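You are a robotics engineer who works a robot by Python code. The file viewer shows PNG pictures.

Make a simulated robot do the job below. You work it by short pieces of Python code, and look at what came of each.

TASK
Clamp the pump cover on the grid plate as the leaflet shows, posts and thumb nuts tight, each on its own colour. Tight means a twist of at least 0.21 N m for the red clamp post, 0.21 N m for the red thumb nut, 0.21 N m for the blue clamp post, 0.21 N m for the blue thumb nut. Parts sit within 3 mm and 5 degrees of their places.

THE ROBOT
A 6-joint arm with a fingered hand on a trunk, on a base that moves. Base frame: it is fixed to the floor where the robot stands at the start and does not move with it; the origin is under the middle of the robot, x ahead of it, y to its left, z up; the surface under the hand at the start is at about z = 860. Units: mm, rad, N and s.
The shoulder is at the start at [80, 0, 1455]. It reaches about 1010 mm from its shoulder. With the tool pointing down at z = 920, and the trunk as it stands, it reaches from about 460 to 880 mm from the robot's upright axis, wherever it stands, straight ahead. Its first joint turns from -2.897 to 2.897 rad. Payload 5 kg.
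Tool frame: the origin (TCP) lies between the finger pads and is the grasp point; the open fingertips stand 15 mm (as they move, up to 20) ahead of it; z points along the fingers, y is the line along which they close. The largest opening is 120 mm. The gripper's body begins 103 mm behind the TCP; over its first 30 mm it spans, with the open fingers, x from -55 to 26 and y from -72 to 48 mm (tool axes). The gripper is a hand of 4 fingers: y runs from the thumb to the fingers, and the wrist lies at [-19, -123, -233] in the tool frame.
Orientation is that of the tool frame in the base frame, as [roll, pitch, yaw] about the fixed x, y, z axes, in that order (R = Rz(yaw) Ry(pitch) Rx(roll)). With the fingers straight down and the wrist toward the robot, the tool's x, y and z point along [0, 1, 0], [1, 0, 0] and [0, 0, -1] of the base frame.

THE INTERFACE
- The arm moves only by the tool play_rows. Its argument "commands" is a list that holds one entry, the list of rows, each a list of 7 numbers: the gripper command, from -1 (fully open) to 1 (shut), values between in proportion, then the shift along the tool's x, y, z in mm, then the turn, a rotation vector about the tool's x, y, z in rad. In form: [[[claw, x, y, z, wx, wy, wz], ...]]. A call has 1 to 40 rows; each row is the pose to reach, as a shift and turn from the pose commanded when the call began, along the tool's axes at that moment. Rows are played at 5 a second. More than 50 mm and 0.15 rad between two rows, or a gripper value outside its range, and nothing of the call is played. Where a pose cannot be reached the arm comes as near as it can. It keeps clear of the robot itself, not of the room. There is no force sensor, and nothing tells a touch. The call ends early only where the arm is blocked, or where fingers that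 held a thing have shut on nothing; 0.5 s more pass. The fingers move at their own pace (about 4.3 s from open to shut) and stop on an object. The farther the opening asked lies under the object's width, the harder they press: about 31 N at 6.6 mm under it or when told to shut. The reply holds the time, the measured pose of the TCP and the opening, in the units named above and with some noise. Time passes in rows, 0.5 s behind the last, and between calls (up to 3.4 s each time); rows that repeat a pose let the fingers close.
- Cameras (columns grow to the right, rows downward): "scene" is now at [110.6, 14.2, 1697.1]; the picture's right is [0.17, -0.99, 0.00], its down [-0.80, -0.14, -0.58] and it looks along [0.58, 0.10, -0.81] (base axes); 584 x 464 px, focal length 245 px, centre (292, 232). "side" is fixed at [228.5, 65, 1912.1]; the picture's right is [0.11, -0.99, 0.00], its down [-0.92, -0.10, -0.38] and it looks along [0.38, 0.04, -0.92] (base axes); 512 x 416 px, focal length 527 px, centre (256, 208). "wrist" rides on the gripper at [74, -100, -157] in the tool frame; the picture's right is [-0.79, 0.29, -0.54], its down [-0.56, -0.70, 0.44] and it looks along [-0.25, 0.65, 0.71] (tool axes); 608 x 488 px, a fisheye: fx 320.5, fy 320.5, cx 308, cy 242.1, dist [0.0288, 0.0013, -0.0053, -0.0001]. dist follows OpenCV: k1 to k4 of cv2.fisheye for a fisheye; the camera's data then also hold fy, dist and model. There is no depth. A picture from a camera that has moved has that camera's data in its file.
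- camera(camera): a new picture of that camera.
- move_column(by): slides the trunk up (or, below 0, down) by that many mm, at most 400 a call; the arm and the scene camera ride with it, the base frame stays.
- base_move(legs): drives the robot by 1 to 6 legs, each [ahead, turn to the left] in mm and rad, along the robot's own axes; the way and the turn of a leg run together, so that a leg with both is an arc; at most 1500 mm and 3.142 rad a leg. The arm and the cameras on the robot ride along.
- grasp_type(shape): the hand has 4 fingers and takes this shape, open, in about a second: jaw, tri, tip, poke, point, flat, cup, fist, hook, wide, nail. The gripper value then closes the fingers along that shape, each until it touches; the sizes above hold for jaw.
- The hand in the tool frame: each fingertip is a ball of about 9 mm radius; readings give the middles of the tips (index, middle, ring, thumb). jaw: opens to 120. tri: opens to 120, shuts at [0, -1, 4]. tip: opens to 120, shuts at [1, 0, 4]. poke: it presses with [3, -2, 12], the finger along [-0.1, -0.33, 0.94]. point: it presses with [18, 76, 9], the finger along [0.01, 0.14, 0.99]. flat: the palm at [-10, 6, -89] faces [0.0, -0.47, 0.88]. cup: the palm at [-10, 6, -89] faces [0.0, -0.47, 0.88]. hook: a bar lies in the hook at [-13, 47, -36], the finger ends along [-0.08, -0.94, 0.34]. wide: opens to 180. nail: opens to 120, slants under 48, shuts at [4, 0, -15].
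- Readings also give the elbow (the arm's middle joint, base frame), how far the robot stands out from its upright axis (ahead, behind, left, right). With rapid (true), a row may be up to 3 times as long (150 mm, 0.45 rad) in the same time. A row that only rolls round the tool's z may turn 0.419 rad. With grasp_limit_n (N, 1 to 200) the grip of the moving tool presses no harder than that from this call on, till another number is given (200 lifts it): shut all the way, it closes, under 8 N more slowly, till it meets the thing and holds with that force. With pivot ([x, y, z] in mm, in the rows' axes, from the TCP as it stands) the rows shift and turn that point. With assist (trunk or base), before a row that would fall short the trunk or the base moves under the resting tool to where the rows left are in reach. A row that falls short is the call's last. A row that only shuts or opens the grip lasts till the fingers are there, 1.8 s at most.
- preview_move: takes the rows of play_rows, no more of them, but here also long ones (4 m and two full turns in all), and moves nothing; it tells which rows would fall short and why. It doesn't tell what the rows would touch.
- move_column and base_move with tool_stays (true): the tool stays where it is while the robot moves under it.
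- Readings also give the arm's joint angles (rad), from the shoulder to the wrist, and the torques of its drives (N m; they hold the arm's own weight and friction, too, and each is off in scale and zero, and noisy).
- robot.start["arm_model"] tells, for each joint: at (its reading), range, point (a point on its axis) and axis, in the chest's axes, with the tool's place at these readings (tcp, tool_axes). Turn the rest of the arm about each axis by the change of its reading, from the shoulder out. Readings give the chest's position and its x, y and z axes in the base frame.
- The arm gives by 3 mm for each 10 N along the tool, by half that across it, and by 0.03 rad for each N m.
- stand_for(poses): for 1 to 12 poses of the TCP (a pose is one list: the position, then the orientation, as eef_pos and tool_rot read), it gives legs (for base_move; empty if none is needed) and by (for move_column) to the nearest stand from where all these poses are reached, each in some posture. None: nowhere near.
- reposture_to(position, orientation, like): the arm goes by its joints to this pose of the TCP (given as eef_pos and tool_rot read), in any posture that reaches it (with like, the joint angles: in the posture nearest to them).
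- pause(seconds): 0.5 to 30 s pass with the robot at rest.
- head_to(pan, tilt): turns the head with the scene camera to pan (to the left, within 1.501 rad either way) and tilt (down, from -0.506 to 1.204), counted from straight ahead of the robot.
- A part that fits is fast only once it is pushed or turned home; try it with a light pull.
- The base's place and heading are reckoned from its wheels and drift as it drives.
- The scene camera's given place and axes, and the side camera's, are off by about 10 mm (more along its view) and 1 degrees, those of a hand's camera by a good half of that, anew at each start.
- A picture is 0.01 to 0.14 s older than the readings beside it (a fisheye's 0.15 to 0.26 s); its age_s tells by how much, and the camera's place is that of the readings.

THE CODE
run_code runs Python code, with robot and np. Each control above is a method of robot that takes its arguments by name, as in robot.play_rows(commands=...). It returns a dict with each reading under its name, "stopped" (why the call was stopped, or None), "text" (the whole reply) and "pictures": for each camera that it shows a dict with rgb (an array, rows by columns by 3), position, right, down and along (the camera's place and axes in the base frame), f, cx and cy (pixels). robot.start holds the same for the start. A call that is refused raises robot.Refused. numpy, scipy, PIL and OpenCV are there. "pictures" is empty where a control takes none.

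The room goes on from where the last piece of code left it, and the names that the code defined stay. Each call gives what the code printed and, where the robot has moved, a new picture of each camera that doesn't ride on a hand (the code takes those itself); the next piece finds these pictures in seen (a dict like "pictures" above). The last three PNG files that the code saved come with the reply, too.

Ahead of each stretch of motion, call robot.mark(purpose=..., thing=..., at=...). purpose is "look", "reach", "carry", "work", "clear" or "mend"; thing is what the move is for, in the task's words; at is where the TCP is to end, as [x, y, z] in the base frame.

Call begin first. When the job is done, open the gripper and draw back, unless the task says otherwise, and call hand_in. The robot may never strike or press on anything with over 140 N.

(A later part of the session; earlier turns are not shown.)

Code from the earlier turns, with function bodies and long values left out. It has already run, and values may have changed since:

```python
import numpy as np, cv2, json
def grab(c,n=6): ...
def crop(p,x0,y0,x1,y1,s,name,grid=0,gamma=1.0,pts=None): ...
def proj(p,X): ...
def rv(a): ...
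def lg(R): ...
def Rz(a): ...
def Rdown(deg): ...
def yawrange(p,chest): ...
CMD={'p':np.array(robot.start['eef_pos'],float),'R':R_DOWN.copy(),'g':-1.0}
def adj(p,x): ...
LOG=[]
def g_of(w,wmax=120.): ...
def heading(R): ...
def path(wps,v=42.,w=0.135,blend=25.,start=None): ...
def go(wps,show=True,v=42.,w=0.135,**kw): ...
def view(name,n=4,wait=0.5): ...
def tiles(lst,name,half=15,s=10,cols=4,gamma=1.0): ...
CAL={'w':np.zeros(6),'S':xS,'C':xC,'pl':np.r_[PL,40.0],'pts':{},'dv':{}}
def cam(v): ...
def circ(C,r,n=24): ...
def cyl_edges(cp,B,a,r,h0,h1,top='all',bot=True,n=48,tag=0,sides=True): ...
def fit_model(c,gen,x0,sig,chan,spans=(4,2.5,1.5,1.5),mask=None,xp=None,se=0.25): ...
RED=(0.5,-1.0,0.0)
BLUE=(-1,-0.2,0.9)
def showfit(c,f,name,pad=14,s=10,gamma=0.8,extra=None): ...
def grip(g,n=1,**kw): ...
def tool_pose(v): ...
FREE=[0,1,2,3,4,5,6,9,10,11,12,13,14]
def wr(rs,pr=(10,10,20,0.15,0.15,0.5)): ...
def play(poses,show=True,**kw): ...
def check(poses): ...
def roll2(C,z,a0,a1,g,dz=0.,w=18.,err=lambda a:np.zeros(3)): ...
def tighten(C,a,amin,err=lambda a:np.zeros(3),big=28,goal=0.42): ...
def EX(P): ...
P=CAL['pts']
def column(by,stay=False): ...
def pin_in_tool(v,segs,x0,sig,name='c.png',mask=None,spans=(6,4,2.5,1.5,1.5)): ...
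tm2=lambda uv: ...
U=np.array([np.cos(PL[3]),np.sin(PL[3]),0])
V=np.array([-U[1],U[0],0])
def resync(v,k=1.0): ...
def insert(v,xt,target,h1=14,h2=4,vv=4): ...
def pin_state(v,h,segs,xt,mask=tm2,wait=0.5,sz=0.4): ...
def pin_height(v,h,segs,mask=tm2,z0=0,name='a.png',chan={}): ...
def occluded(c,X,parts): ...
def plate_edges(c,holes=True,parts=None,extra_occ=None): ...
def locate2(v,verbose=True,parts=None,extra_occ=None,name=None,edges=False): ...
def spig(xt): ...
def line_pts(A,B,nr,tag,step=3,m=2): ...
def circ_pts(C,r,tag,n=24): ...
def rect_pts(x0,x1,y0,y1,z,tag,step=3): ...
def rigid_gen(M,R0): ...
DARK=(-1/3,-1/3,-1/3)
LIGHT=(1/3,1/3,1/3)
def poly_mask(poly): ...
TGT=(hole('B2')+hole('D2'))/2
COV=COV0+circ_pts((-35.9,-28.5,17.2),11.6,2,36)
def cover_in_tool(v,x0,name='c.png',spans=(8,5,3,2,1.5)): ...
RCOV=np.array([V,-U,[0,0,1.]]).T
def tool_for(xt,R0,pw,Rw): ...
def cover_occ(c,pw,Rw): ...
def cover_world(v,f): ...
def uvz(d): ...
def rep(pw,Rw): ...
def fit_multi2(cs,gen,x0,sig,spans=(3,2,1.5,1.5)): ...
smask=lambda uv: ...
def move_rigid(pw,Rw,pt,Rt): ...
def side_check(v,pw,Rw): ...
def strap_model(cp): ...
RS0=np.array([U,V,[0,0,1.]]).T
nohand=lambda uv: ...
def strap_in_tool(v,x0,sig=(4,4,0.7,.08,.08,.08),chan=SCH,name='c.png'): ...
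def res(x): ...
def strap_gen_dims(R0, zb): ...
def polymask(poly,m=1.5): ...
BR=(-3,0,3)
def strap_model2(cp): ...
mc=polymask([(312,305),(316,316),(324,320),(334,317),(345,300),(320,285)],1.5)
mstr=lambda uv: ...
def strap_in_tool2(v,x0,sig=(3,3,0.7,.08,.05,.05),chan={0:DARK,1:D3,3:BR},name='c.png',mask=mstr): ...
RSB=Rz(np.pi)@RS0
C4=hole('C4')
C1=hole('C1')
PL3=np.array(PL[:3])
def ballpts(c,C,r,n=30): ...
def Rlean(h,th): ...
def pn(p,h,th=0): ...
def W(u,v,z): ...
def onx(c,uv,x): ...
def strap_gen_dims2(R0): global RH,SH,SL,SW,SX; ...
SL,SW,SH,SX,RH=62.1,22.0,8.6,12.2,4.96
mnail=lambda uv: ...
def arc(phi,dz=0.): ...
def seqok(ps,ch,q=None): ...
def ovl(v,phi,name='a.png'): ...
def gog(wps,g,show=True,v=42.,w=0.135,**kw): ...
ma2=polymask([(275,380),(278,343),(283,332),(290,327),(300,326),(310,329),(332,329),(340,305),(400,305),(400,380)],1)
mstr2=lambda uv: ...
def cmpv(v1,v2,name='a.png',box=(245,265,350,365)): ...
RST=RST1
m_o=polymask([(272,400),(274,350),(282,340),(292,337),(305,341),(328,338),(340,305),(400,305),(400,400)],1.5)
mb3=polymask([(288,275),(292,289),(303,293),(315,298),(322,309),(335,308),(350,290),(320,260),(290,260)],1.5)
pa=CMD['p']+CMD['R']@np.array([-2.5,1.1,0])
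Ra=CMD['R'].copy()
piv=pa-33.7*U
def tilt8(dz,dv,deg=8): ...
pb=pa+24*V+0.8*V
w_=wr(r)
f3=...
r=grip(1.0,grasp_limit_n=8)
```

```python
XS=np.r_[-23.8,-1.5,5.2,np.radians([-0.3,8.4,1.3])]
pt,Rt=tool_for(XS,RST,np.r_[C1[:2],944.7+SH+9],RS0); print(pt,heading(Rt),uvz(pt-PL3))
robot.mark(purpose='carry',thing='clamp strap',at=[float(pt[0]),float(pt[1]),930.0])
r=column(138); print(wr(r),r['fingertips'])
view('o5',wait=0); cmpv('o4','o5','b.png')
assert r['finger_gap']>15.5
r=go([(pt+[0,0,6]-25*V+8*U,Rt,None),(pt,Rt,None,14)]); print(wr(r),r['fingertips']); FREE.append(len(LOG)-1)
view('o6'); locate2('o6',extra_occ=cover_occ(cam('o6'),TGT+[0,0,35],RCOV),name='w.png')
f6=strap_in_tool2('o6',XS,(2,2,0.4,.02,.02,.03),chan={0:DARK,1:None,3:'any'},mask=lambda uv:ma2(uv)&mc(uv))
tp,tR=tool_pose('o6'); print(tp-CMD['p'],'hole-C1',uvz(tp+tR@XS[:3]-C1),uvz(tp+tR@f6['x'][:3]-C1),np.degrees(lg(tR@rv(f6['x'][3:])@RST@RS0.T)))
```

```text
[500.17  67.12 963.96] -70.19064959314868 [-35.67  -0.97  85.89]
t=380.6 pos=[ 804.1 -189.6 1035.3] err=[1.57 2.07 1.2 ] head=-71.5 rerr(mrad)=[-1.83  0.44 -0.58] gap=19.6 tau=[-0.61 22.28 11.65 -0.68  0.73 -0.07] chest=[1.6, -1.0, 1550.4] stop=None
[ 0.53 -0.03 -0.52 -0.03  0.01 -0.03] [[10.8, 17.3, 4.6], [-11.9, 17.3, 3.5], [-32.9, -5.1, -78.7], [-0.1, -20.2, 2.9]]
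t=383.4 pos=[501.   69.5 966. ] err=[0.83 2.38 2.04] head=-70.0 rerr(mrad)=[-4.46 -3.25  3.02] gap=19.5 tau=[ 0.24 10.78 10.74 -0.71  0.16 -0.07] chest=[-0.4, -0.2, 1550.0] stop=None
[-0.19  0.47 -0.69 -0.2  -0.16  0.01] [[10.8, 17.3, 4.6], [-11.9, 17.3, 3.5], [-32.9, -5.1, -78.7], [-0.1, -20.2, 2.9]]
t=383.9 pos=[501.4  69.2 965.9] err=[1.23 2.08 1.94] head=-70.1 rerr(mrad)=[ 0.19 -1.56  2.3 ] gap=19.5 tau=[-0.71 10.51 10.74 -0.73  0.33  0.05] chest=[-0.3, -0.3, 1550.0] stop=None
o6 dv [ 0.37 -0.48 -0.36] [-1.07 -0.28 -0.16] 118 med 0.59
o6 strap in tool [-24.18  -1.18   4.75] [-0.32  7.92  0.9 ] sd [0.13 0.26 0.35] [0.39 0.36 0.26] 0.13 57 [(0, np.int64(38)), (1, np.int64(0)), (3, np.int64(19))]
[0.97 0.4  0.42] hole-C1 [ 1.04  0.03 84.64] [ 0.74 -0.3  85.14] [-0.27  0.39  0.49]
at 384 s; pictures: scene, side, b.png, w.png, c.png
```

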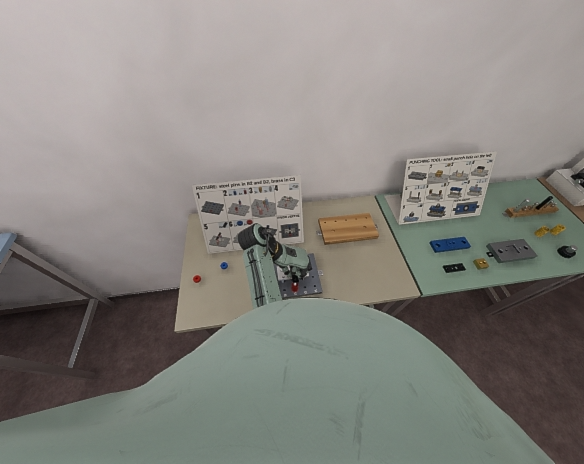

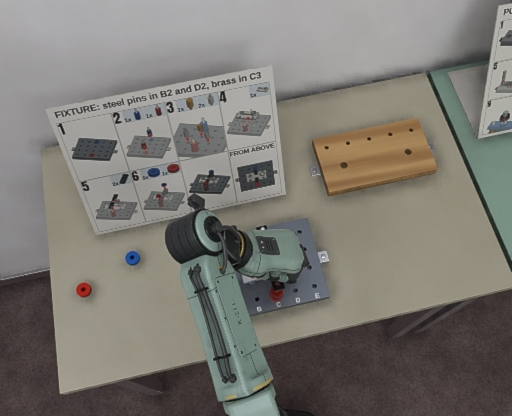

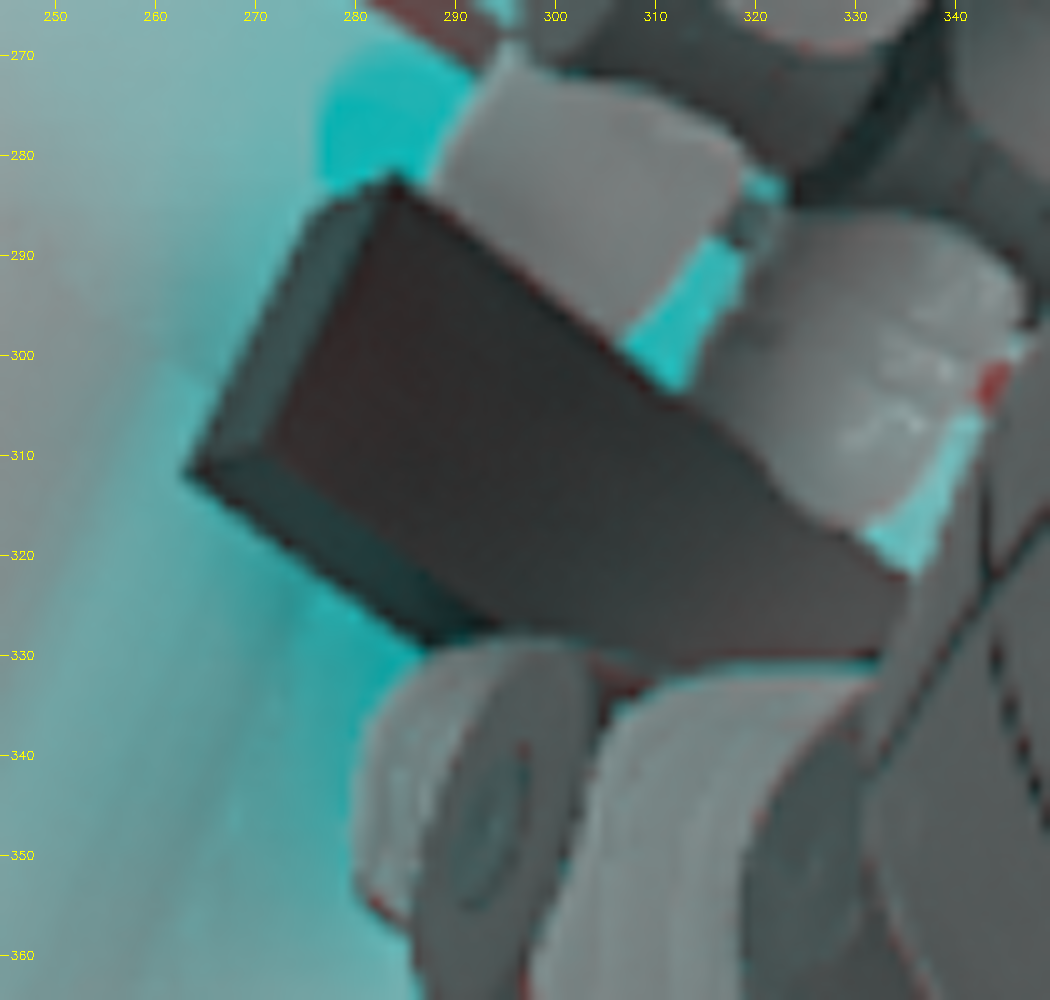

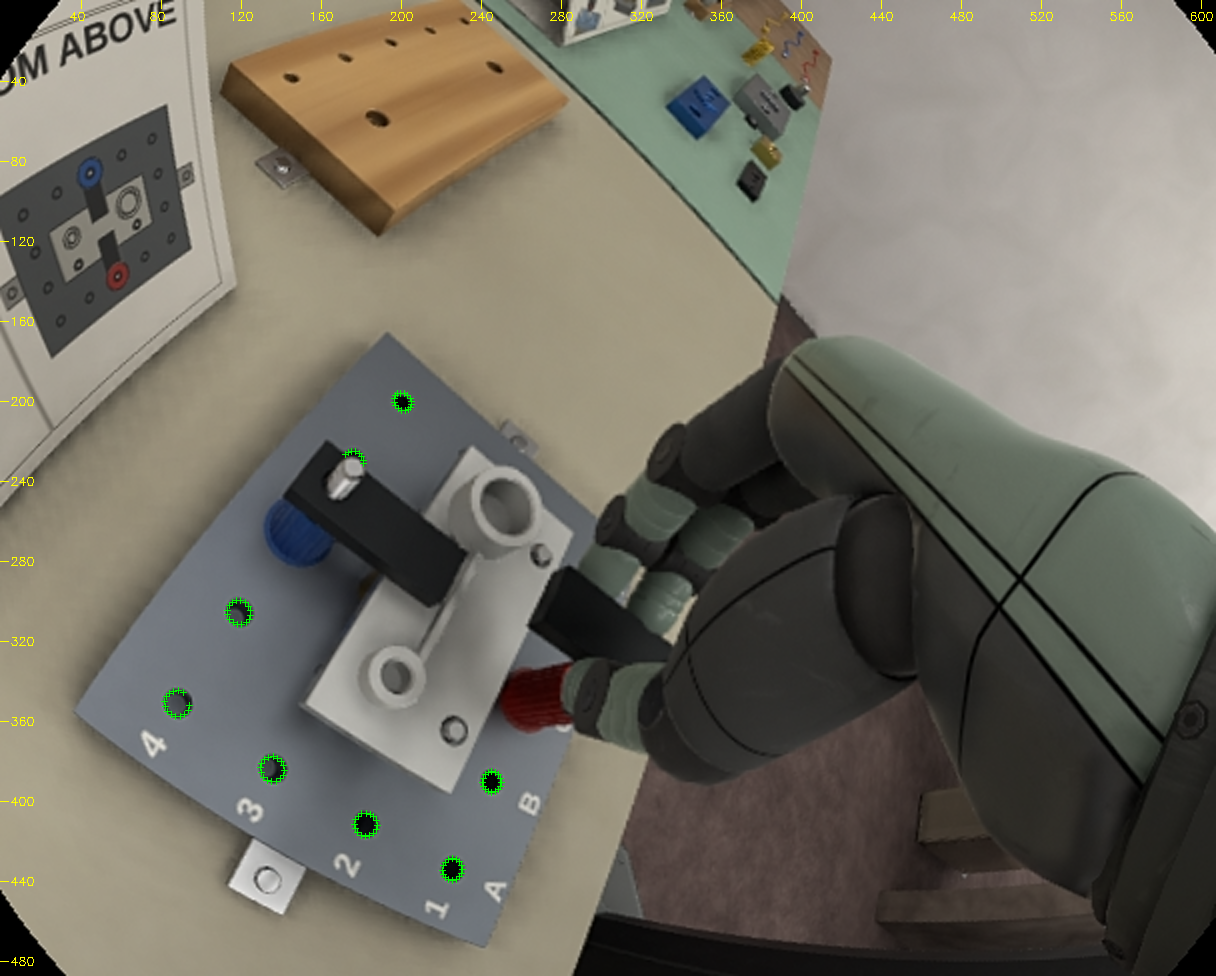

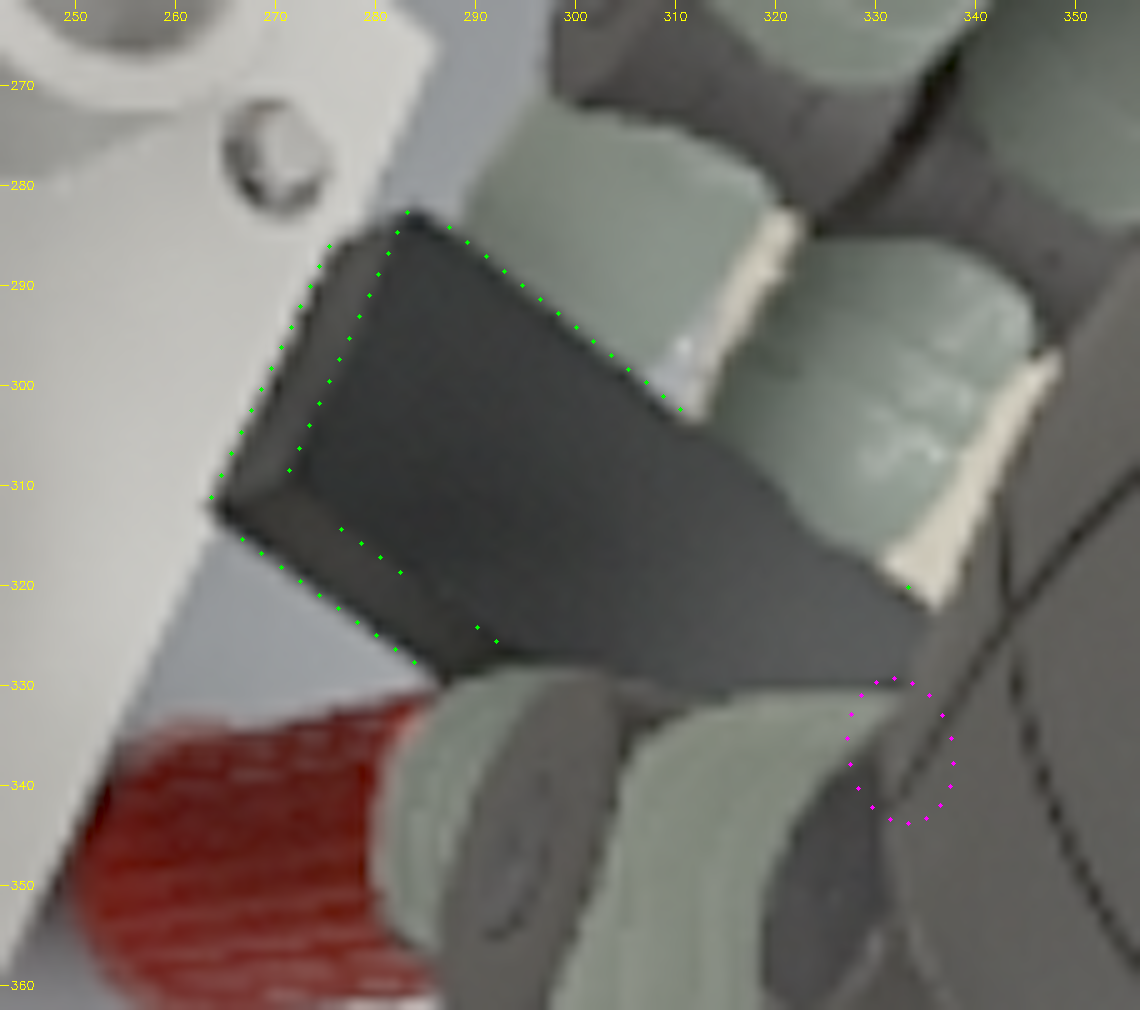

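```python
def occ_all(c,red=True,nuts=()):
    fs=[cover_occ(c,TGT+[0,0,35],RCOV)]
    for C,R in ((C4,RSB),(C1,RS0))[:2 if red else 1]:
        Q=np.array([[a,b,z] for a in np.linspace(-15,52,5) for b in (-14,14) for z in (39,51)]+list(circ((0,0,68),17 if nuts else 5,10))); hull=cv2.convexHull(proj(c,C+Q@R.T).astype(np.float32))
        fs.append(lambda q,hull=hull:cv2.pointPolygonTest(hull,(float(q[0]),float(q[1])),True)>-1)
    return lambda q:any(f_(q) for f_ in fs)
CAL['dv'].pop('o6'); locate2('o6',extra_occ=occ_all(cam('o6')))
XS=np.r_[-23.9,-1.45,5.05,np.radians([-0.3,8.2,1.15])]
tp,tR=tool_pose('o6'); hp=tp+tR@XS[:3]; Rw=tR@rv(XS[3:])@RST; print(uvz(hp-C1))
RT=Rz(np.radians(3))@RS0
tg=lambda zb: move_rigid(hp,Rw,np.r_[C1[:2],zb+SH],RT)
r=go([(*tg(948.5),None,3),(*tg(939.5),None,3)]); w_=wr(r); print(w_,r['fingertips'])
if w_[2]<2.5:
    r=go([(*tg(922.5),None,6),(*tg(919.0),None,2.5)]); w_=wr(r); print(w_,r['fingertips'])
view('o7',wait=0); locate2('o7',extra_occ=occ_all(cam('o7')),name='w.png'); cmpv('o6','o7')
tp,tR=tool_pose('o7'); print(tp-CMD['p'],'hole-C1',uvz(tp+tR@XS[:3]-C1),np.degrees(lg(tR@rv(XS[3:])@RST@RS0.T)))
```

```text
o6 dv [ 0.46 -0.46  0.04] [-0.68 -0.63 -0.86] 108 med 0.48
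[ 1.06 -0.01 85.19]
t=385.6 pos=[499.2  68.3 951.2] err=[0.38 0.42 2.34] head=-67.5 rerr(mrad)=[ 4.12 -0.34 -1.43] gap=19.6 tau=[-1.49  8.29 10.35 -0.43 -0.21 -0.08] chest=[-0.2, -0.5, 1550.0] stop=None
[ 2.6  -1.02  0.22  0.02  0.08 -0.01] [[10.4, 16.8, 4.7], [-10.8, 16.5, 3.6], [-32.9, -5.1, -78.7], [-0.6, -19.5, 2.9]]
t=387.4 pos=[499.8  68.9 928.1] err=[ 2.35  0.29 14.84] head=-64.9 rerr(mrad)=[ -6.87 -25.57  -5.77] gap=20.0 tau=[-2.84 -0.22  0.41  3.5   0.32 -0.54] chest=[-2.5, -2.0, 1549.6] stop=None
[ 0.26 -3.9  29.15  0.21 -0.24 -0.2 ] [[9.9, 15.9, 4.3], [-11.3, 16.5, 4.1], [-32.9, -5.1, -78.7], [-0.6, -19.5, 2.9]]
o7 dv [ 1.34 -0.75  6.65] [-0.54 -1.75 -2.7 ] 104 med 0.37
[ 2.02 -0.43 14.88] hole-C1 [-0.34 -1.06 48.03] [-0.14 -1.19  5.38]
at 387 s; pictures: scene, side, w.png, a.png
```

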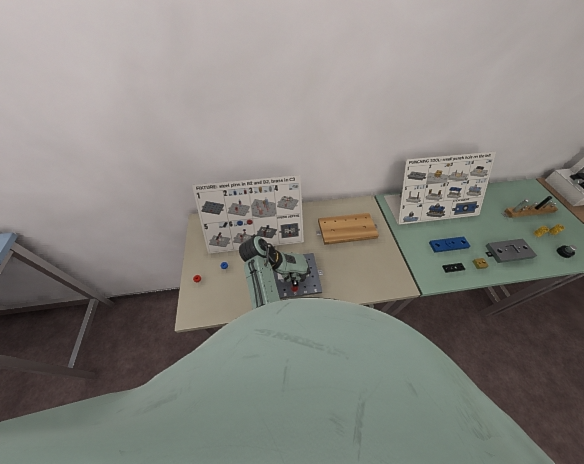

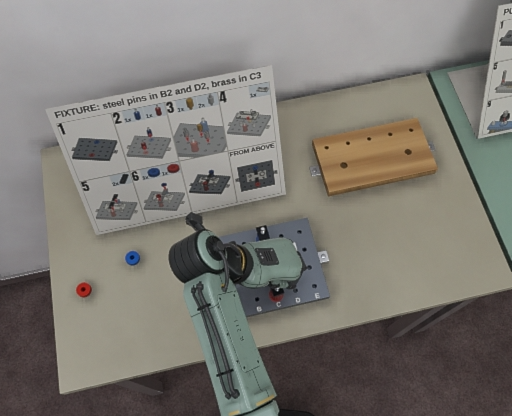

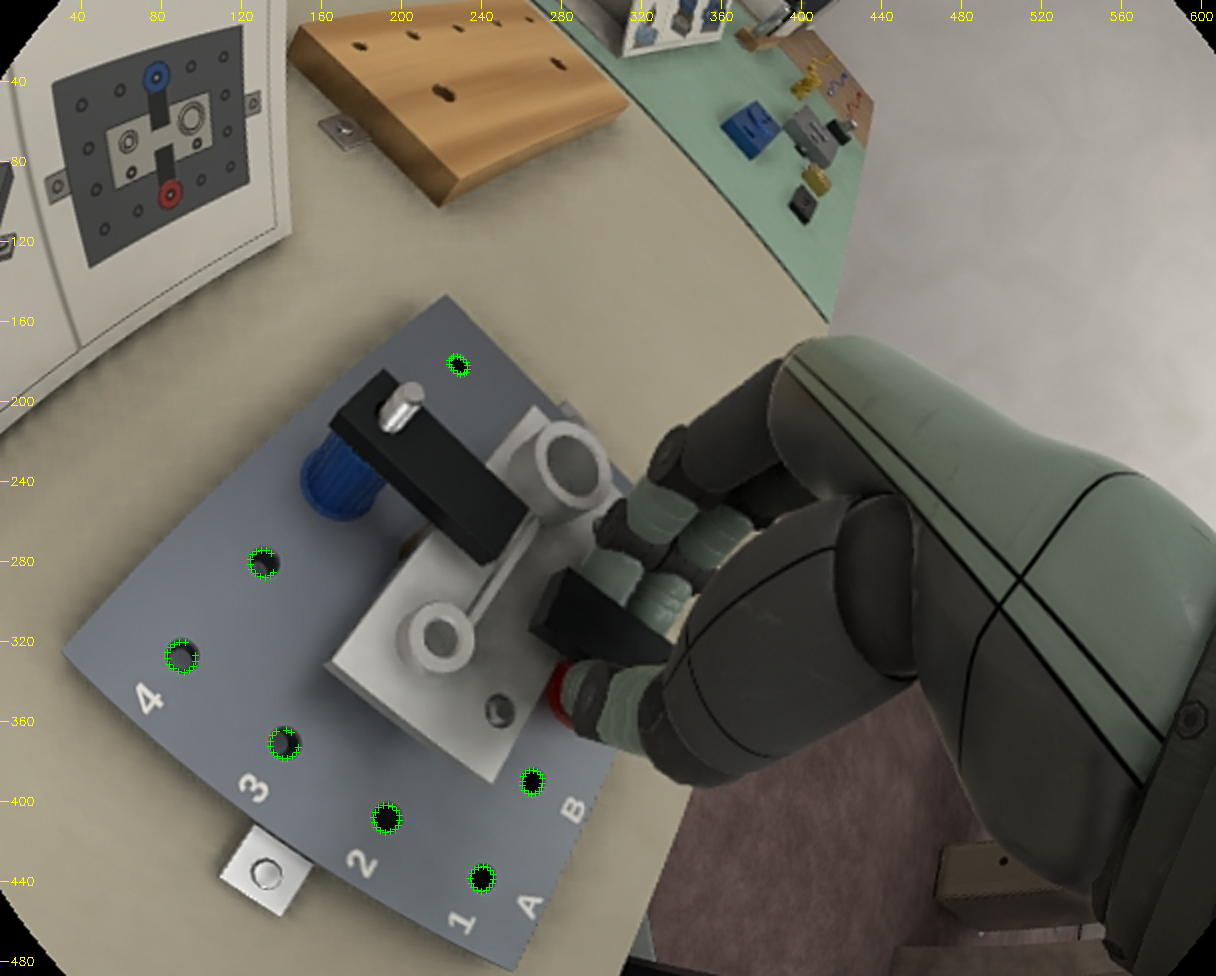

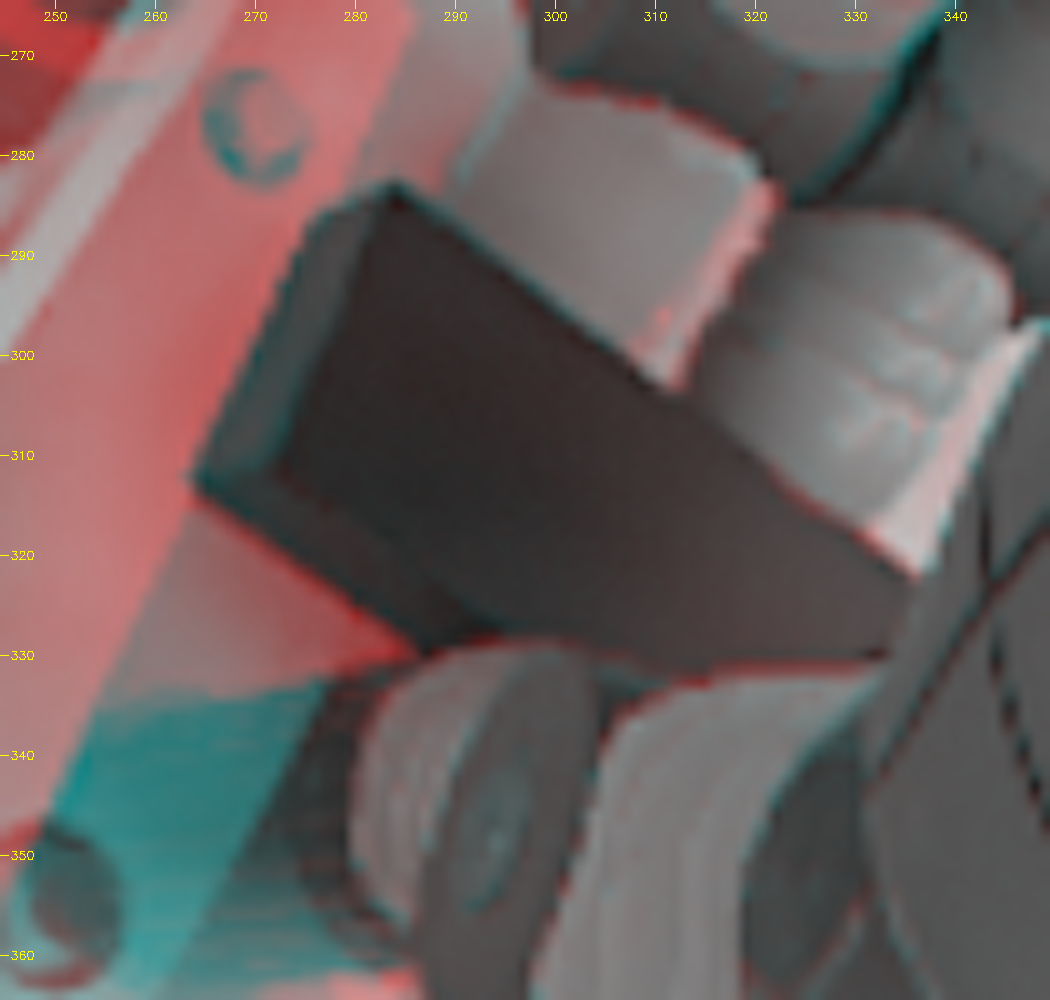

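```python
def tg(zb,yaw=3):
    D=Rz(np.radians(yaw))@RS0@Rw.T; return np.r_[C1[:2],zb+SH]+D@(pt-hp)+0.6*U,D@Rt
print(tg(919.6)[0],CMD['p'])
robot.mark(purpose='mend',thing='clamp strap',at=[float(a) for a in tg(919.6)[0]])
r=go([(*tg(919.6),None,6)]); print(wr(r),r['fingertips'])
view('o8',wait=0); locate2('o8',extra_occ=occ_all(cam('o8')),name='w.png'); cmpv('o6','o8')
tp,tR=tool_pose('o8'); print(tp-CMD['p'],'hole-C1',uvz(tp+tR@XS[:3]-C1),np.degrees(lg(tR@rv(XS[3:])@RST@RS0.T)))
print(TGT,RCOV)
```

```text
[499.38  68.07 928.96] [497.45  68.61 913.26]
t=388.8 pos=[499.4  69.9 931.4] err=[0.02 1.83 2.44] head=-67.0 rerr(mrad)=[0.22 1.28 6.  ] gap=18.4 tau=[-0.55 10.12 10.55 -0.7  -0.16 -0.13] chest=[-0.1, -0.3, 1549.4] stop=None
[ 1.13 -0.16 -1.03 -0.05 -0.14  0.  ] [[11.1, 16.7, 5.6], [-11.2, 17.1, 4.9], [-32.9, -5.1, -78.7], [-0.6, -19.5, 2.9]]
o8 dv [-0.19  0.41 -0.41] [-0.76 -0.69  0.12] 105 med 0.44
[-0.01  0.85  1.05] hole-C1 [-0.27  0.61 50.4 ] [0.06 0.14 3.21]
[514.72  73.02 878.07] [[-0.32 -0.95  0.  ]
 [ 0.95 -0.32  0.  ]
 [ 0.   -0.    1.  ]]
at 389 s; pictures: scene, side, w.png, a.png
```

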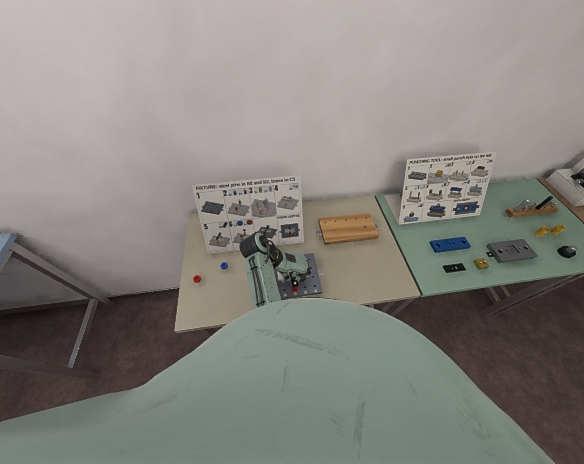

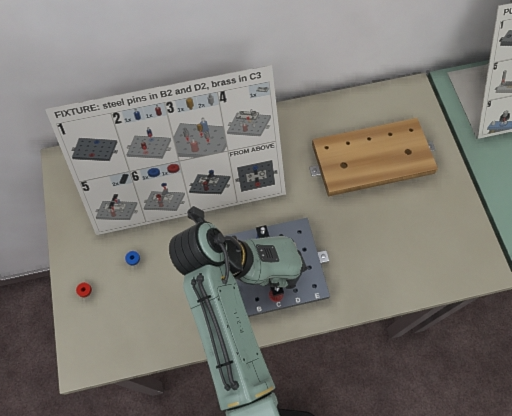

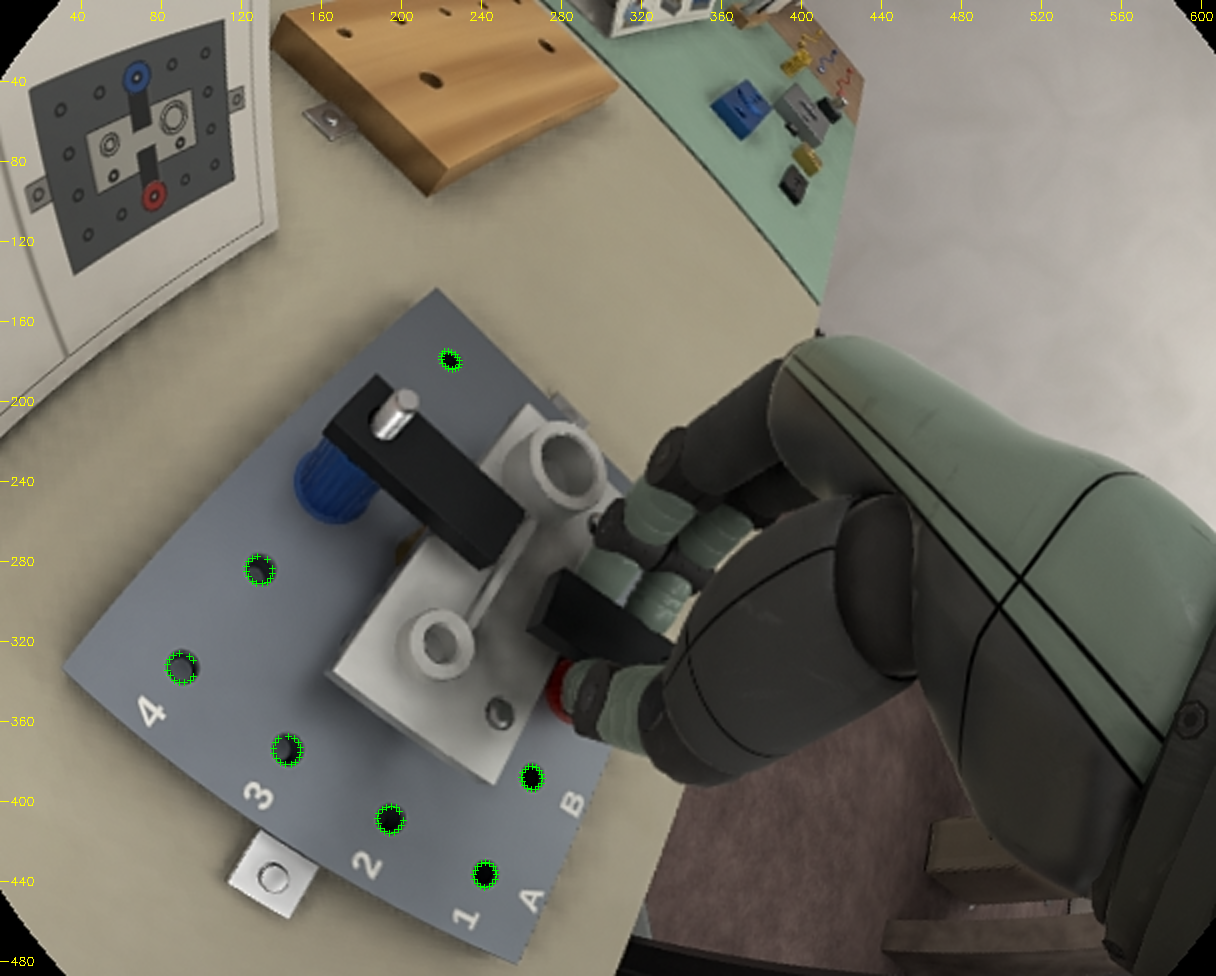

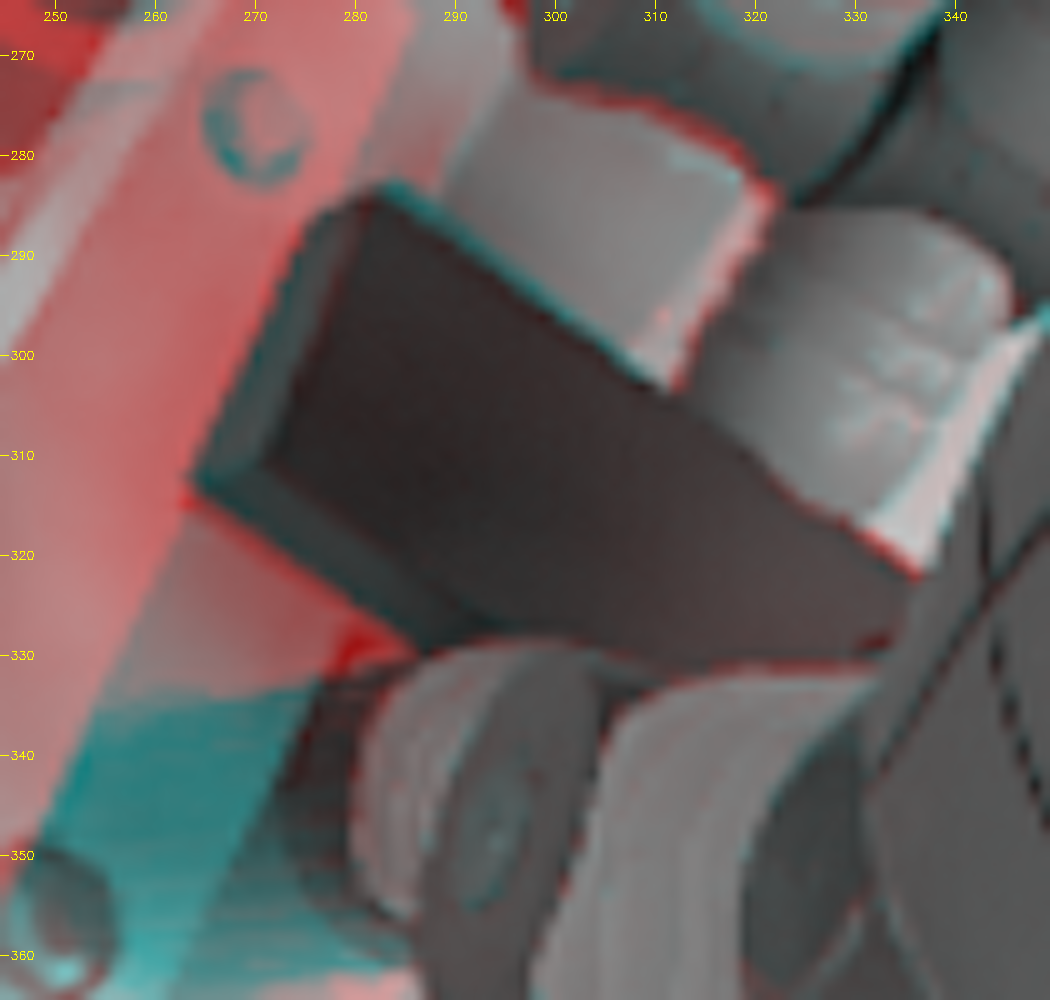

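```python
robot.mark(purpose='carry',thing='clamp strap',at=[float(a) for a in tg(918.8,1.5)[0]])
p0,R0_=tg(918.8,1.5); p0=p0-0.3*V
r=play([(p0,R0_,1.0),(p0,R0_,g_of(30))]); print(wr(r),r['fingertips'])
pe=p0+[0,0,46]+4*V+2*U
robot.mark(purpose='clear',thing='clamp strap',at=[float(a) for a in pe])
r=go([(p0+[0,0,18]+0.8*V,None,None,8),(pe,Rlean(-62,-3),g_of(42),14)]); print(wr(r),r['fingertips']); FREE.append(len(LOG)-1)
view('o9'); locate2('o9',extra_occ=occ_all(cam('o9')),name='w.png'); c=cam('o9')
def strap_pts(c,C,R,z=927.5,k=3): return proj(c,np.r_[C[:2],z]+np.array([q[0] for q in strap_model2(R.T@(c['position']-np.r_[C[:2],z]))])[::k]@R.T)
Xc=np.array([e[0] for e in COV if e[3] in (0,2)])[::2]
crop(c,130,190,340,410,5,'a.png',10,0.6,pts=np.vstack([strap_pts(c,C4,RSB),strap_pts(c,C1,RS0),proj(c,TGT+[0,0,35]+Xc@RCOV.T)]))
```

```text
t=390.5 pos=[500.5  68.3 929.8] err=[0.83 1.1  1.64] head=-68.6 rerr(mrad)=[1.37 3.86 5.89] gap=29.8 tau=[-0.42  9.89 10.51 -0.79  0.22  0.  ] chest=[-0.2, -0.2, 1549.6] stop=None
[-0.26  0.27  0.46 -0.04 -0.03  0.02] [[10.6, 23.6, 4.6], [-11.0, 24.0, 5.2], [-32.7, -7.6, -69.0], [-0.8, -25.5, 3.3]]
t=392.2 pos=[501.3  73.4 976.6] err=[1.   1.77 2.44] head=-61.8 rerr(mrad)=[ 0.12 -1.48  4.34] gap=40.2 tau=[-0.86  8.36 10.91 -0.84  0.47  0.  ] chest=[0.2, 0.0, 1549.6] stop=None
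[ 0.61 -0.   -0.3   0.01  0.07  0.02] [[9.8, 28.8, 5.4], [-10.5, 30.6, 5.1], [-32.5, -7.2, -64.9], [0.2, -30.8, 2.0]]
t=392.7 pos=[501.   73.3 976.6] err=[0.7  1.67 2.44] head=-61.8 rerr(mrad)=[ 0.12 -1.48  4.34] gap=40.2 tau=[-0.5   9.17 10.57 -0.81  0.56 -0.03] chest=[-0.0, -0.1, 1549.6] stop=None
o9 dv [0.49 0.1  0.33] [-0.59 -0.66  0.36] 112 med 0.44
at 393 s; pictures: scene, side, w.png, a.png
```

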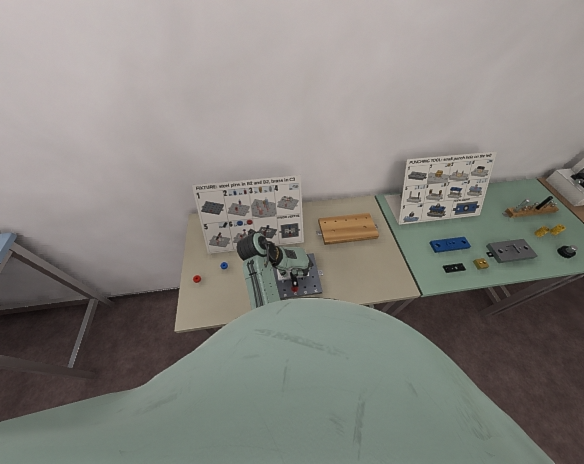

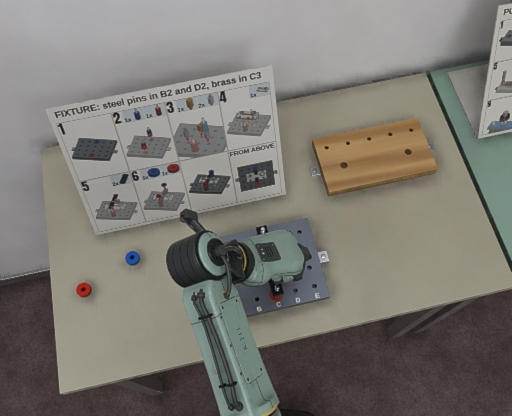

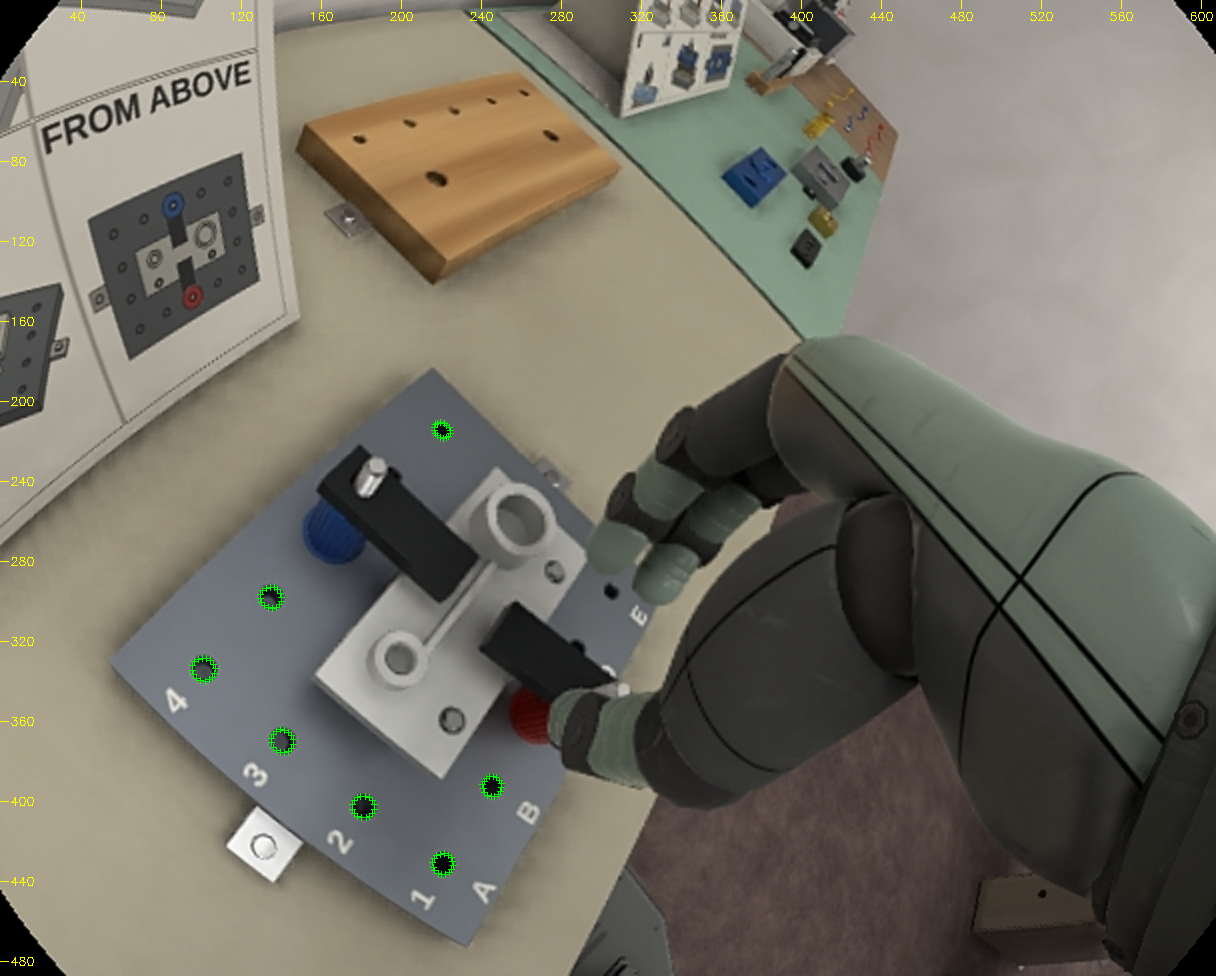

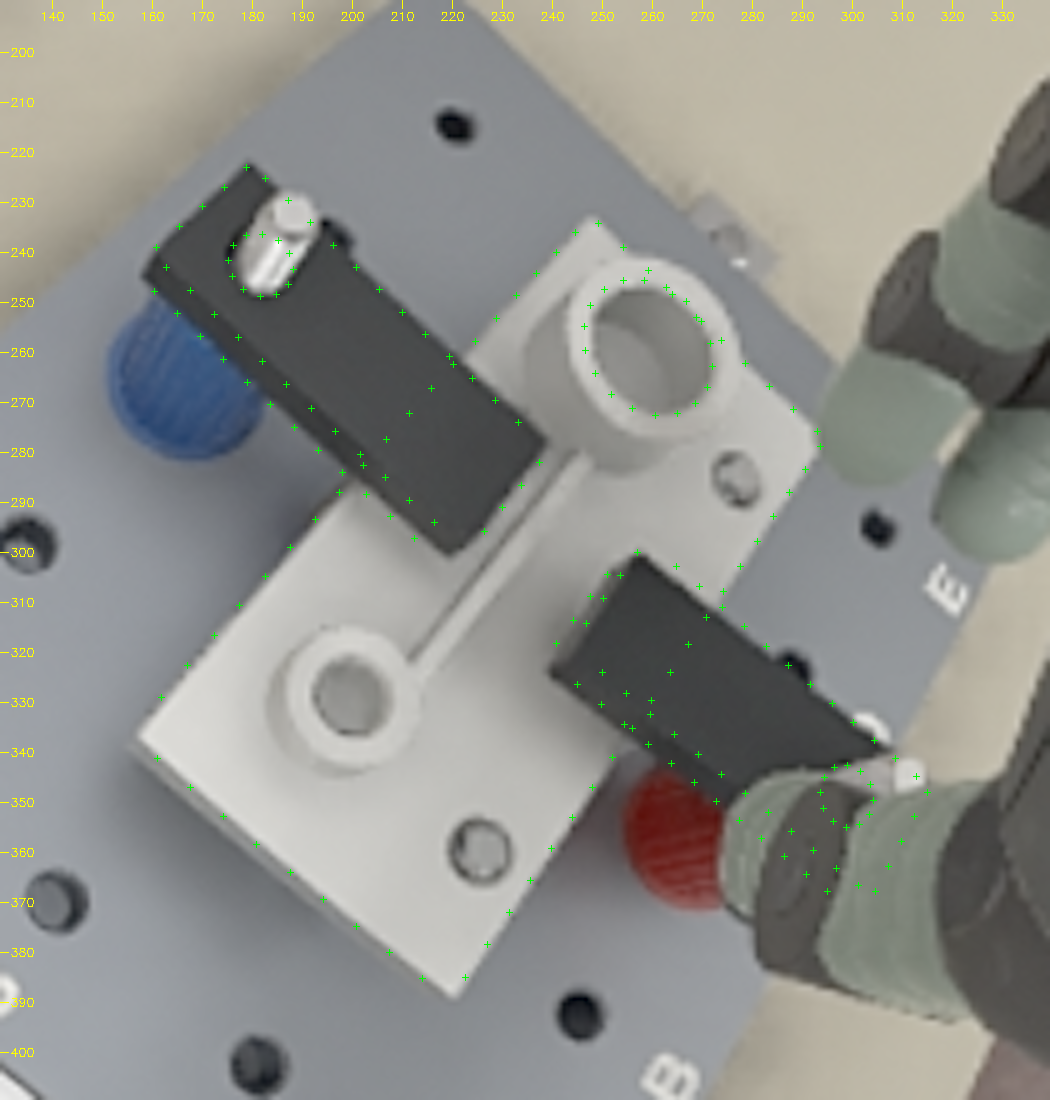

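```python
def hullmask(c,Qs,m=2):
    hs=[cv2.convexHull(proj(c,Q).astype(np.float32)) for Q in Qs]
    return lambda uv:np.array([all(cv2.pointPolygonTest(h,(float(a),float(b)),True)<-m for h in hs) for a,b in uv])
def strapQ(C,R): return C+np.array([[a,b,z] for a in np.linspace(-13,51,5) for b in (-13,13) for z in (39,51)])@R.T
handpoly=polymask([(255,440),(272,350),(285,340),(300,335),(283,285),(300,235),(340,195),(400,160),(608,200),(608,488),(400,488)],3)
COV0=[e for e in COV if e[3]==0 and abs(e[0][2])<0.1]+[e for e in COV if e[3]==2]
def cover_fit(vs,extra=()):
    cs=[]
    for v in vs:
        c=cam(v); hm=hullmask(c,[strapQ(C4,RSB),strapQ(C1,RS0)]+list(extra)); cs.append((c,(lambda uv,hm=hm:hm(uv)&handpoly(uv)),0.35,{0:LIGHT,2:'any'}))
    F=fit_multi2(cs,rigid_gen(COV0,RCOV),np.r_[TGT+[0,0,35],0,0,0],[2,2,2,.04,.04,.04]); x=F[0]['x']
    print(vs,'cover',uvz(x[:3]-TGT),'rot uvz',np.degrees(uvz(x[3:])),[(a['med'].round(2),a['n']) for a in F]); return F
cover_fit(['o6']); cover_fit(['m5','m7','m9','m2']); cover_fit(['o9']); cover_fit(['o8','o9'])
S=adj(grab('side',8),CAL['S']); print(P['rnut'],P['bnut'])
tiles([(S,proj(S,P['rnut'][None])[0]),(S,proj(S,P['bnut'][None])[0]),(cam('m2'),proj(cam('m2'),P['rnut'][None])[0]),(cam('m2'),proj(cam('m2'),P['bnut'][None])[0]),(cam('m3'),proj(cam('m3'),P['bnut'][None])[0]),(cam('m8'),proj(cam('m8'),P['bnut'][None])[0])],'a.png',half=18,s=11,cols=3,gamma=0.7)
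```

```text
['o6'] cover [-0.63 -0.59 34.36] rot uvz [ 0.3  -1.15  0.03] [(np.float64(0.13), 120)]
['m5', 'm7', 'm9', 'm2'] cover [-0.13 -0.31 34.89] rot uvz [-0.25  0.11 -0.11] [(np.float64(0.24), 91), (np.float64(0.42), 90), (np.float64(0.26), 67), (np.float64(0.24), 121)]
['o9'] cover [-0.62 -0.69 33.95] rot uvz [ 0.33 -1.02  0.19] [(np.float64(0.12), 109)]
['o8', 'o9'] cover [-0.58 -0.52 34.37] rot uvz [ 0.38 -1.39  0.1 ] [(np.float64(0.15), 91), (np.float64(0.15), 108)]
[450.48 453.31 874.47] [526.91 366.67 874.47]
at 393 s; pictures: a.png
```

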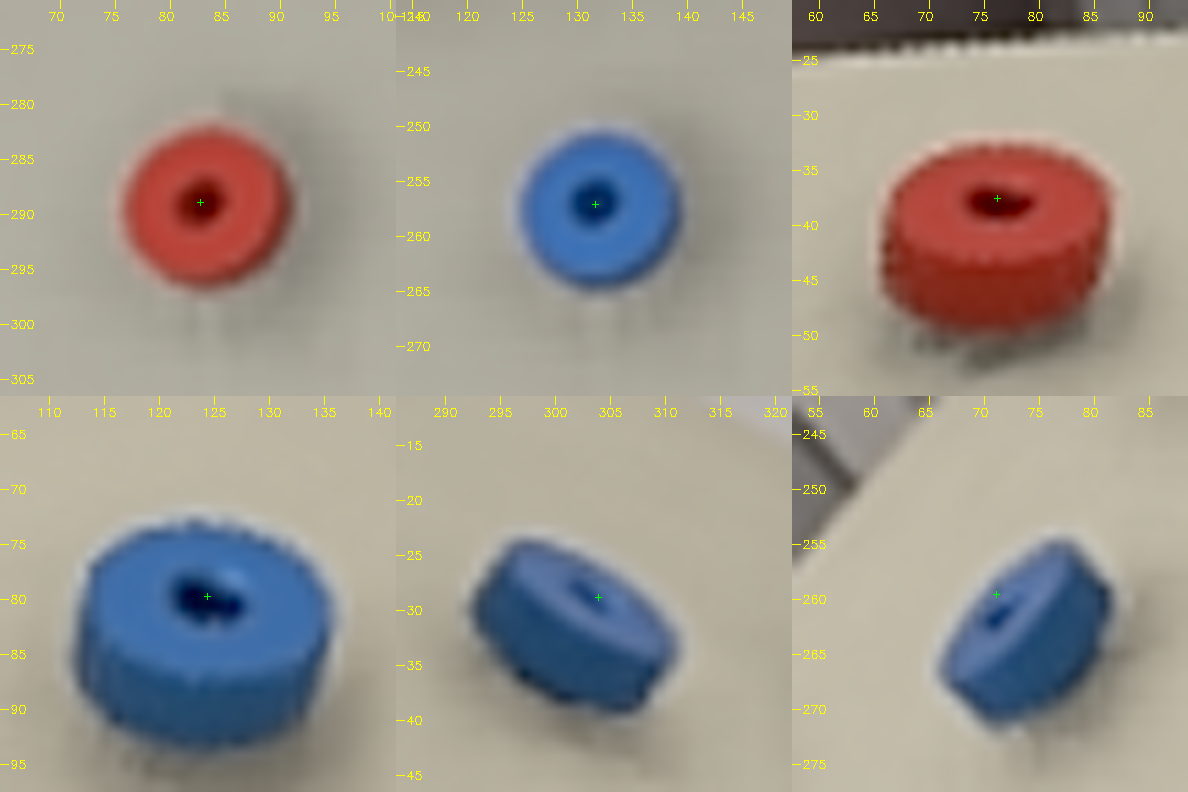

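```python
def nut_gen():
    def gen(x,cp):
        E=cyl_edges(cp,np.r_[x[:2],0.],np.array([0,0,1.]),x[4],x[2],x[3],'far',True,n=48,tag=0,sides=True)
        def mv(X,x1,y):
            o=X.copy(); o[:,:2]=(X[:,:2]-x1[:2])*y[4]/x1[4]+y[:2]; o[:,2]=y[2]+(X[:,2]-x1[2])/(x1[3]-x1[2])*(y[3]-y[2]); return o
        return E,mv
    return gen
for nm,ch,vs in (('bnut',BLUE,['m2','m3','m1']),('rnut',RED,['m2','m1'])):
    for v in vs+(['m8'] if nm=='bnut' else []):
        F=fit_model(cam(v),nut_gen(),np.r_[P[nm][:2],861,874,15],[3,3,0.5,3,2],{0:ch},spans=(3,2,1.5)); print(nm,v,F['x'],F['x'][3]-F['x'][2],F['med'].round(2),F['n'])
    F=fit_multi2([(cam(v),None,0.4,{0:ch}) for v in vs]+[(S,None,0.2,{0:ch})],nut_gen(),np.r_[P[nm][:2],861,874,15],[3,3,3,3,2]); print(nm,F[0]['x'],[(a['med'].round(2),a['n']) for a in F])
ch=(0,0,1549.6)
for nm,p in (('rnut',np.r_[P['rnut'][:2],875]),('bnut',np.r_[P['bnut'][:2],875]),('C1 hi',np.r_[C1[:2],966]),('C1',np.r_[C1[:2],946]),('C4 hi',np.r_[C4[:2],966]),('C4',np.r_[C4[:2],946])):
    print(nm,[(z,(yawrange(p,(0,0,z)) or [None])[0]) for z in (1549.6,1520,1490)])
```

```text
bnut m2 [527.57 369.99 861.18 871.52  14.6 ] 10.33485303569114 0.04 54
bnut m3 [526.94 371.72 861.44 872.43  14.26] 10.988454614224224 0.11 54
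bnut m1 [527.76 371.65 861.24 871.64  14.71] 10.397933055970043 0.06 54
bnut m8 [526.27 366.99 861.09 871.54  14.25] 10.450111020341524 0.1 54
bnut [527.37 367.18 863.42 874.23  13.9 ] [(np.float64(0.29), 54), (np.float64(0.26), 54), (np.float64(0.6), 54), (np.float64(0.18), 54)]
rnut m2 [450.55 456.97 861.22 871.78  14.7 ] 10.562464849979847 0.1 54
rnut m1 [450.35 459.62 861.33 872.12  14.67] 10.79314197348333 0.11 54
rnut [450.64 453.51 864.06 874.53  14.1 ] [(np.float64(0.3), 54), (np.float64(0.64), 54), (np.float64(0.09), 54)]
rnut [(1549.6, [-49, 136]), (1520, [-59, 146]), (1490, [-69, 156])]
bnut [(1549.6, [-66, 124]), (1520, [-76, 134]), (1490, [-86, 144])]
C1 hi [(1549.6, [-81, 104]), (1520, [-76, 99]), (1490, [-66, 89])]
C1 [(1549.6, [-86, 114]), (1520, [-81, 104]), (1490, [-71, 94])]
C4 hi [(1549.6, [-99, 146]), (1520, [-89, 121]), (1490, [-79, 111])]
C4 [(1549.6, [-114, 181]), (1520, [-94, 136]), (1490, [-84, 116])]
at 393 s; pictures: none, as the robot has not moved
```

```python
NR=np.array([450.6,453.5,874.5]); pg=NR-Rdown(20)@np.array([0,0.5,0])
robot.mark(purpose='reach',thing='red thumb nut',at=[float(pg[0]),float(pg[1]),876.0])
p0=CMD['p'].copy()
r=go([(np.r_[(p0+0.3*(pg-p0))[:2],972],-37,None),(np.r_[(p0+0.93*(pg-p0))[:2],910],14,None),(np.r_[pg[:2],896],20,None,20)]); FREE.append(len(LOG)-1)
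view('r1'); c=cam('r1')
m_n=polymask([(268,400),(272,355),(280,345),(292,342),(305,345),(328,343),(338,305),(400,305),(400,400)],1.5)
F=fit_multi2([(c,m_n,0.3,{0:RED}),(cam('m2'),None,0.6,{0:RED}),(S,None,0.3,{0:RED})],nut_gen(),np.r_[NR[:2],863,874.5,14.7],[3,3,3,3,2]); print(F[0]['x'],[(a['med'].round(2),a['n']) for a in F])
F1=fit_model(c,nut_gen(),F[0]['x'],[3,3,3,0.3,2],{0:RED},mask=m_n); print(F1['x'],F1['med'],F1['n']); showfit(c,F1,'a.png',pad=28,gamma=0.7)
tp,tR=tool_pose('r1'); print(tp-CMD['p'],tR.T@(np.r_[F1['x'][:2],F1['x'][3]]-tp))
S=adj(grab('side',8),CAL['S']); crop(S,230,215,310,310,12,'s.png',10,0.8,pts=np.vstack([strap_pts(S,C4,RSB,k=7),strap_pts(S,C1,RS0,k=7)]))
```

```text
t=395.7 pos=[448.3 454.4 897.6] err=[-1.83  1.07  1.6 ] head=20.2 rerr(mrad)=[-0.05 -2.78  3.14] gap=40.3 tau=[-0.02 12.57 12.1  -0.19  1.45  0.01] chest=[-0.3, -0.2, 1549.6] stop=None
t=396.2 pos=[450.5 454.3 896.8] err=[0.37 0.97 0.8 ] head=20.2 rerr(mrad)=[ 0.89 -2.43  3.14] gap=40.3 tau=[-0.41 12.72 12.16 -0.23  1.38 -0.02] chest=[-0.2, -0.1, 1549.6] stop=None
[450.28 453.22 863.54 873.92  14.34] [(np.float64(0.16), 44), (np.float64(0.29), 54), (np.float64(0.1), 54)]
[449.87 453.15 864.51 873.91  14.59] 0.08548149219800186 42
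[-0.05  0.46  0.67] [-0.54 -0.45 22.76]
at 396 s; pictures: scene, side, a.png, s.png
```

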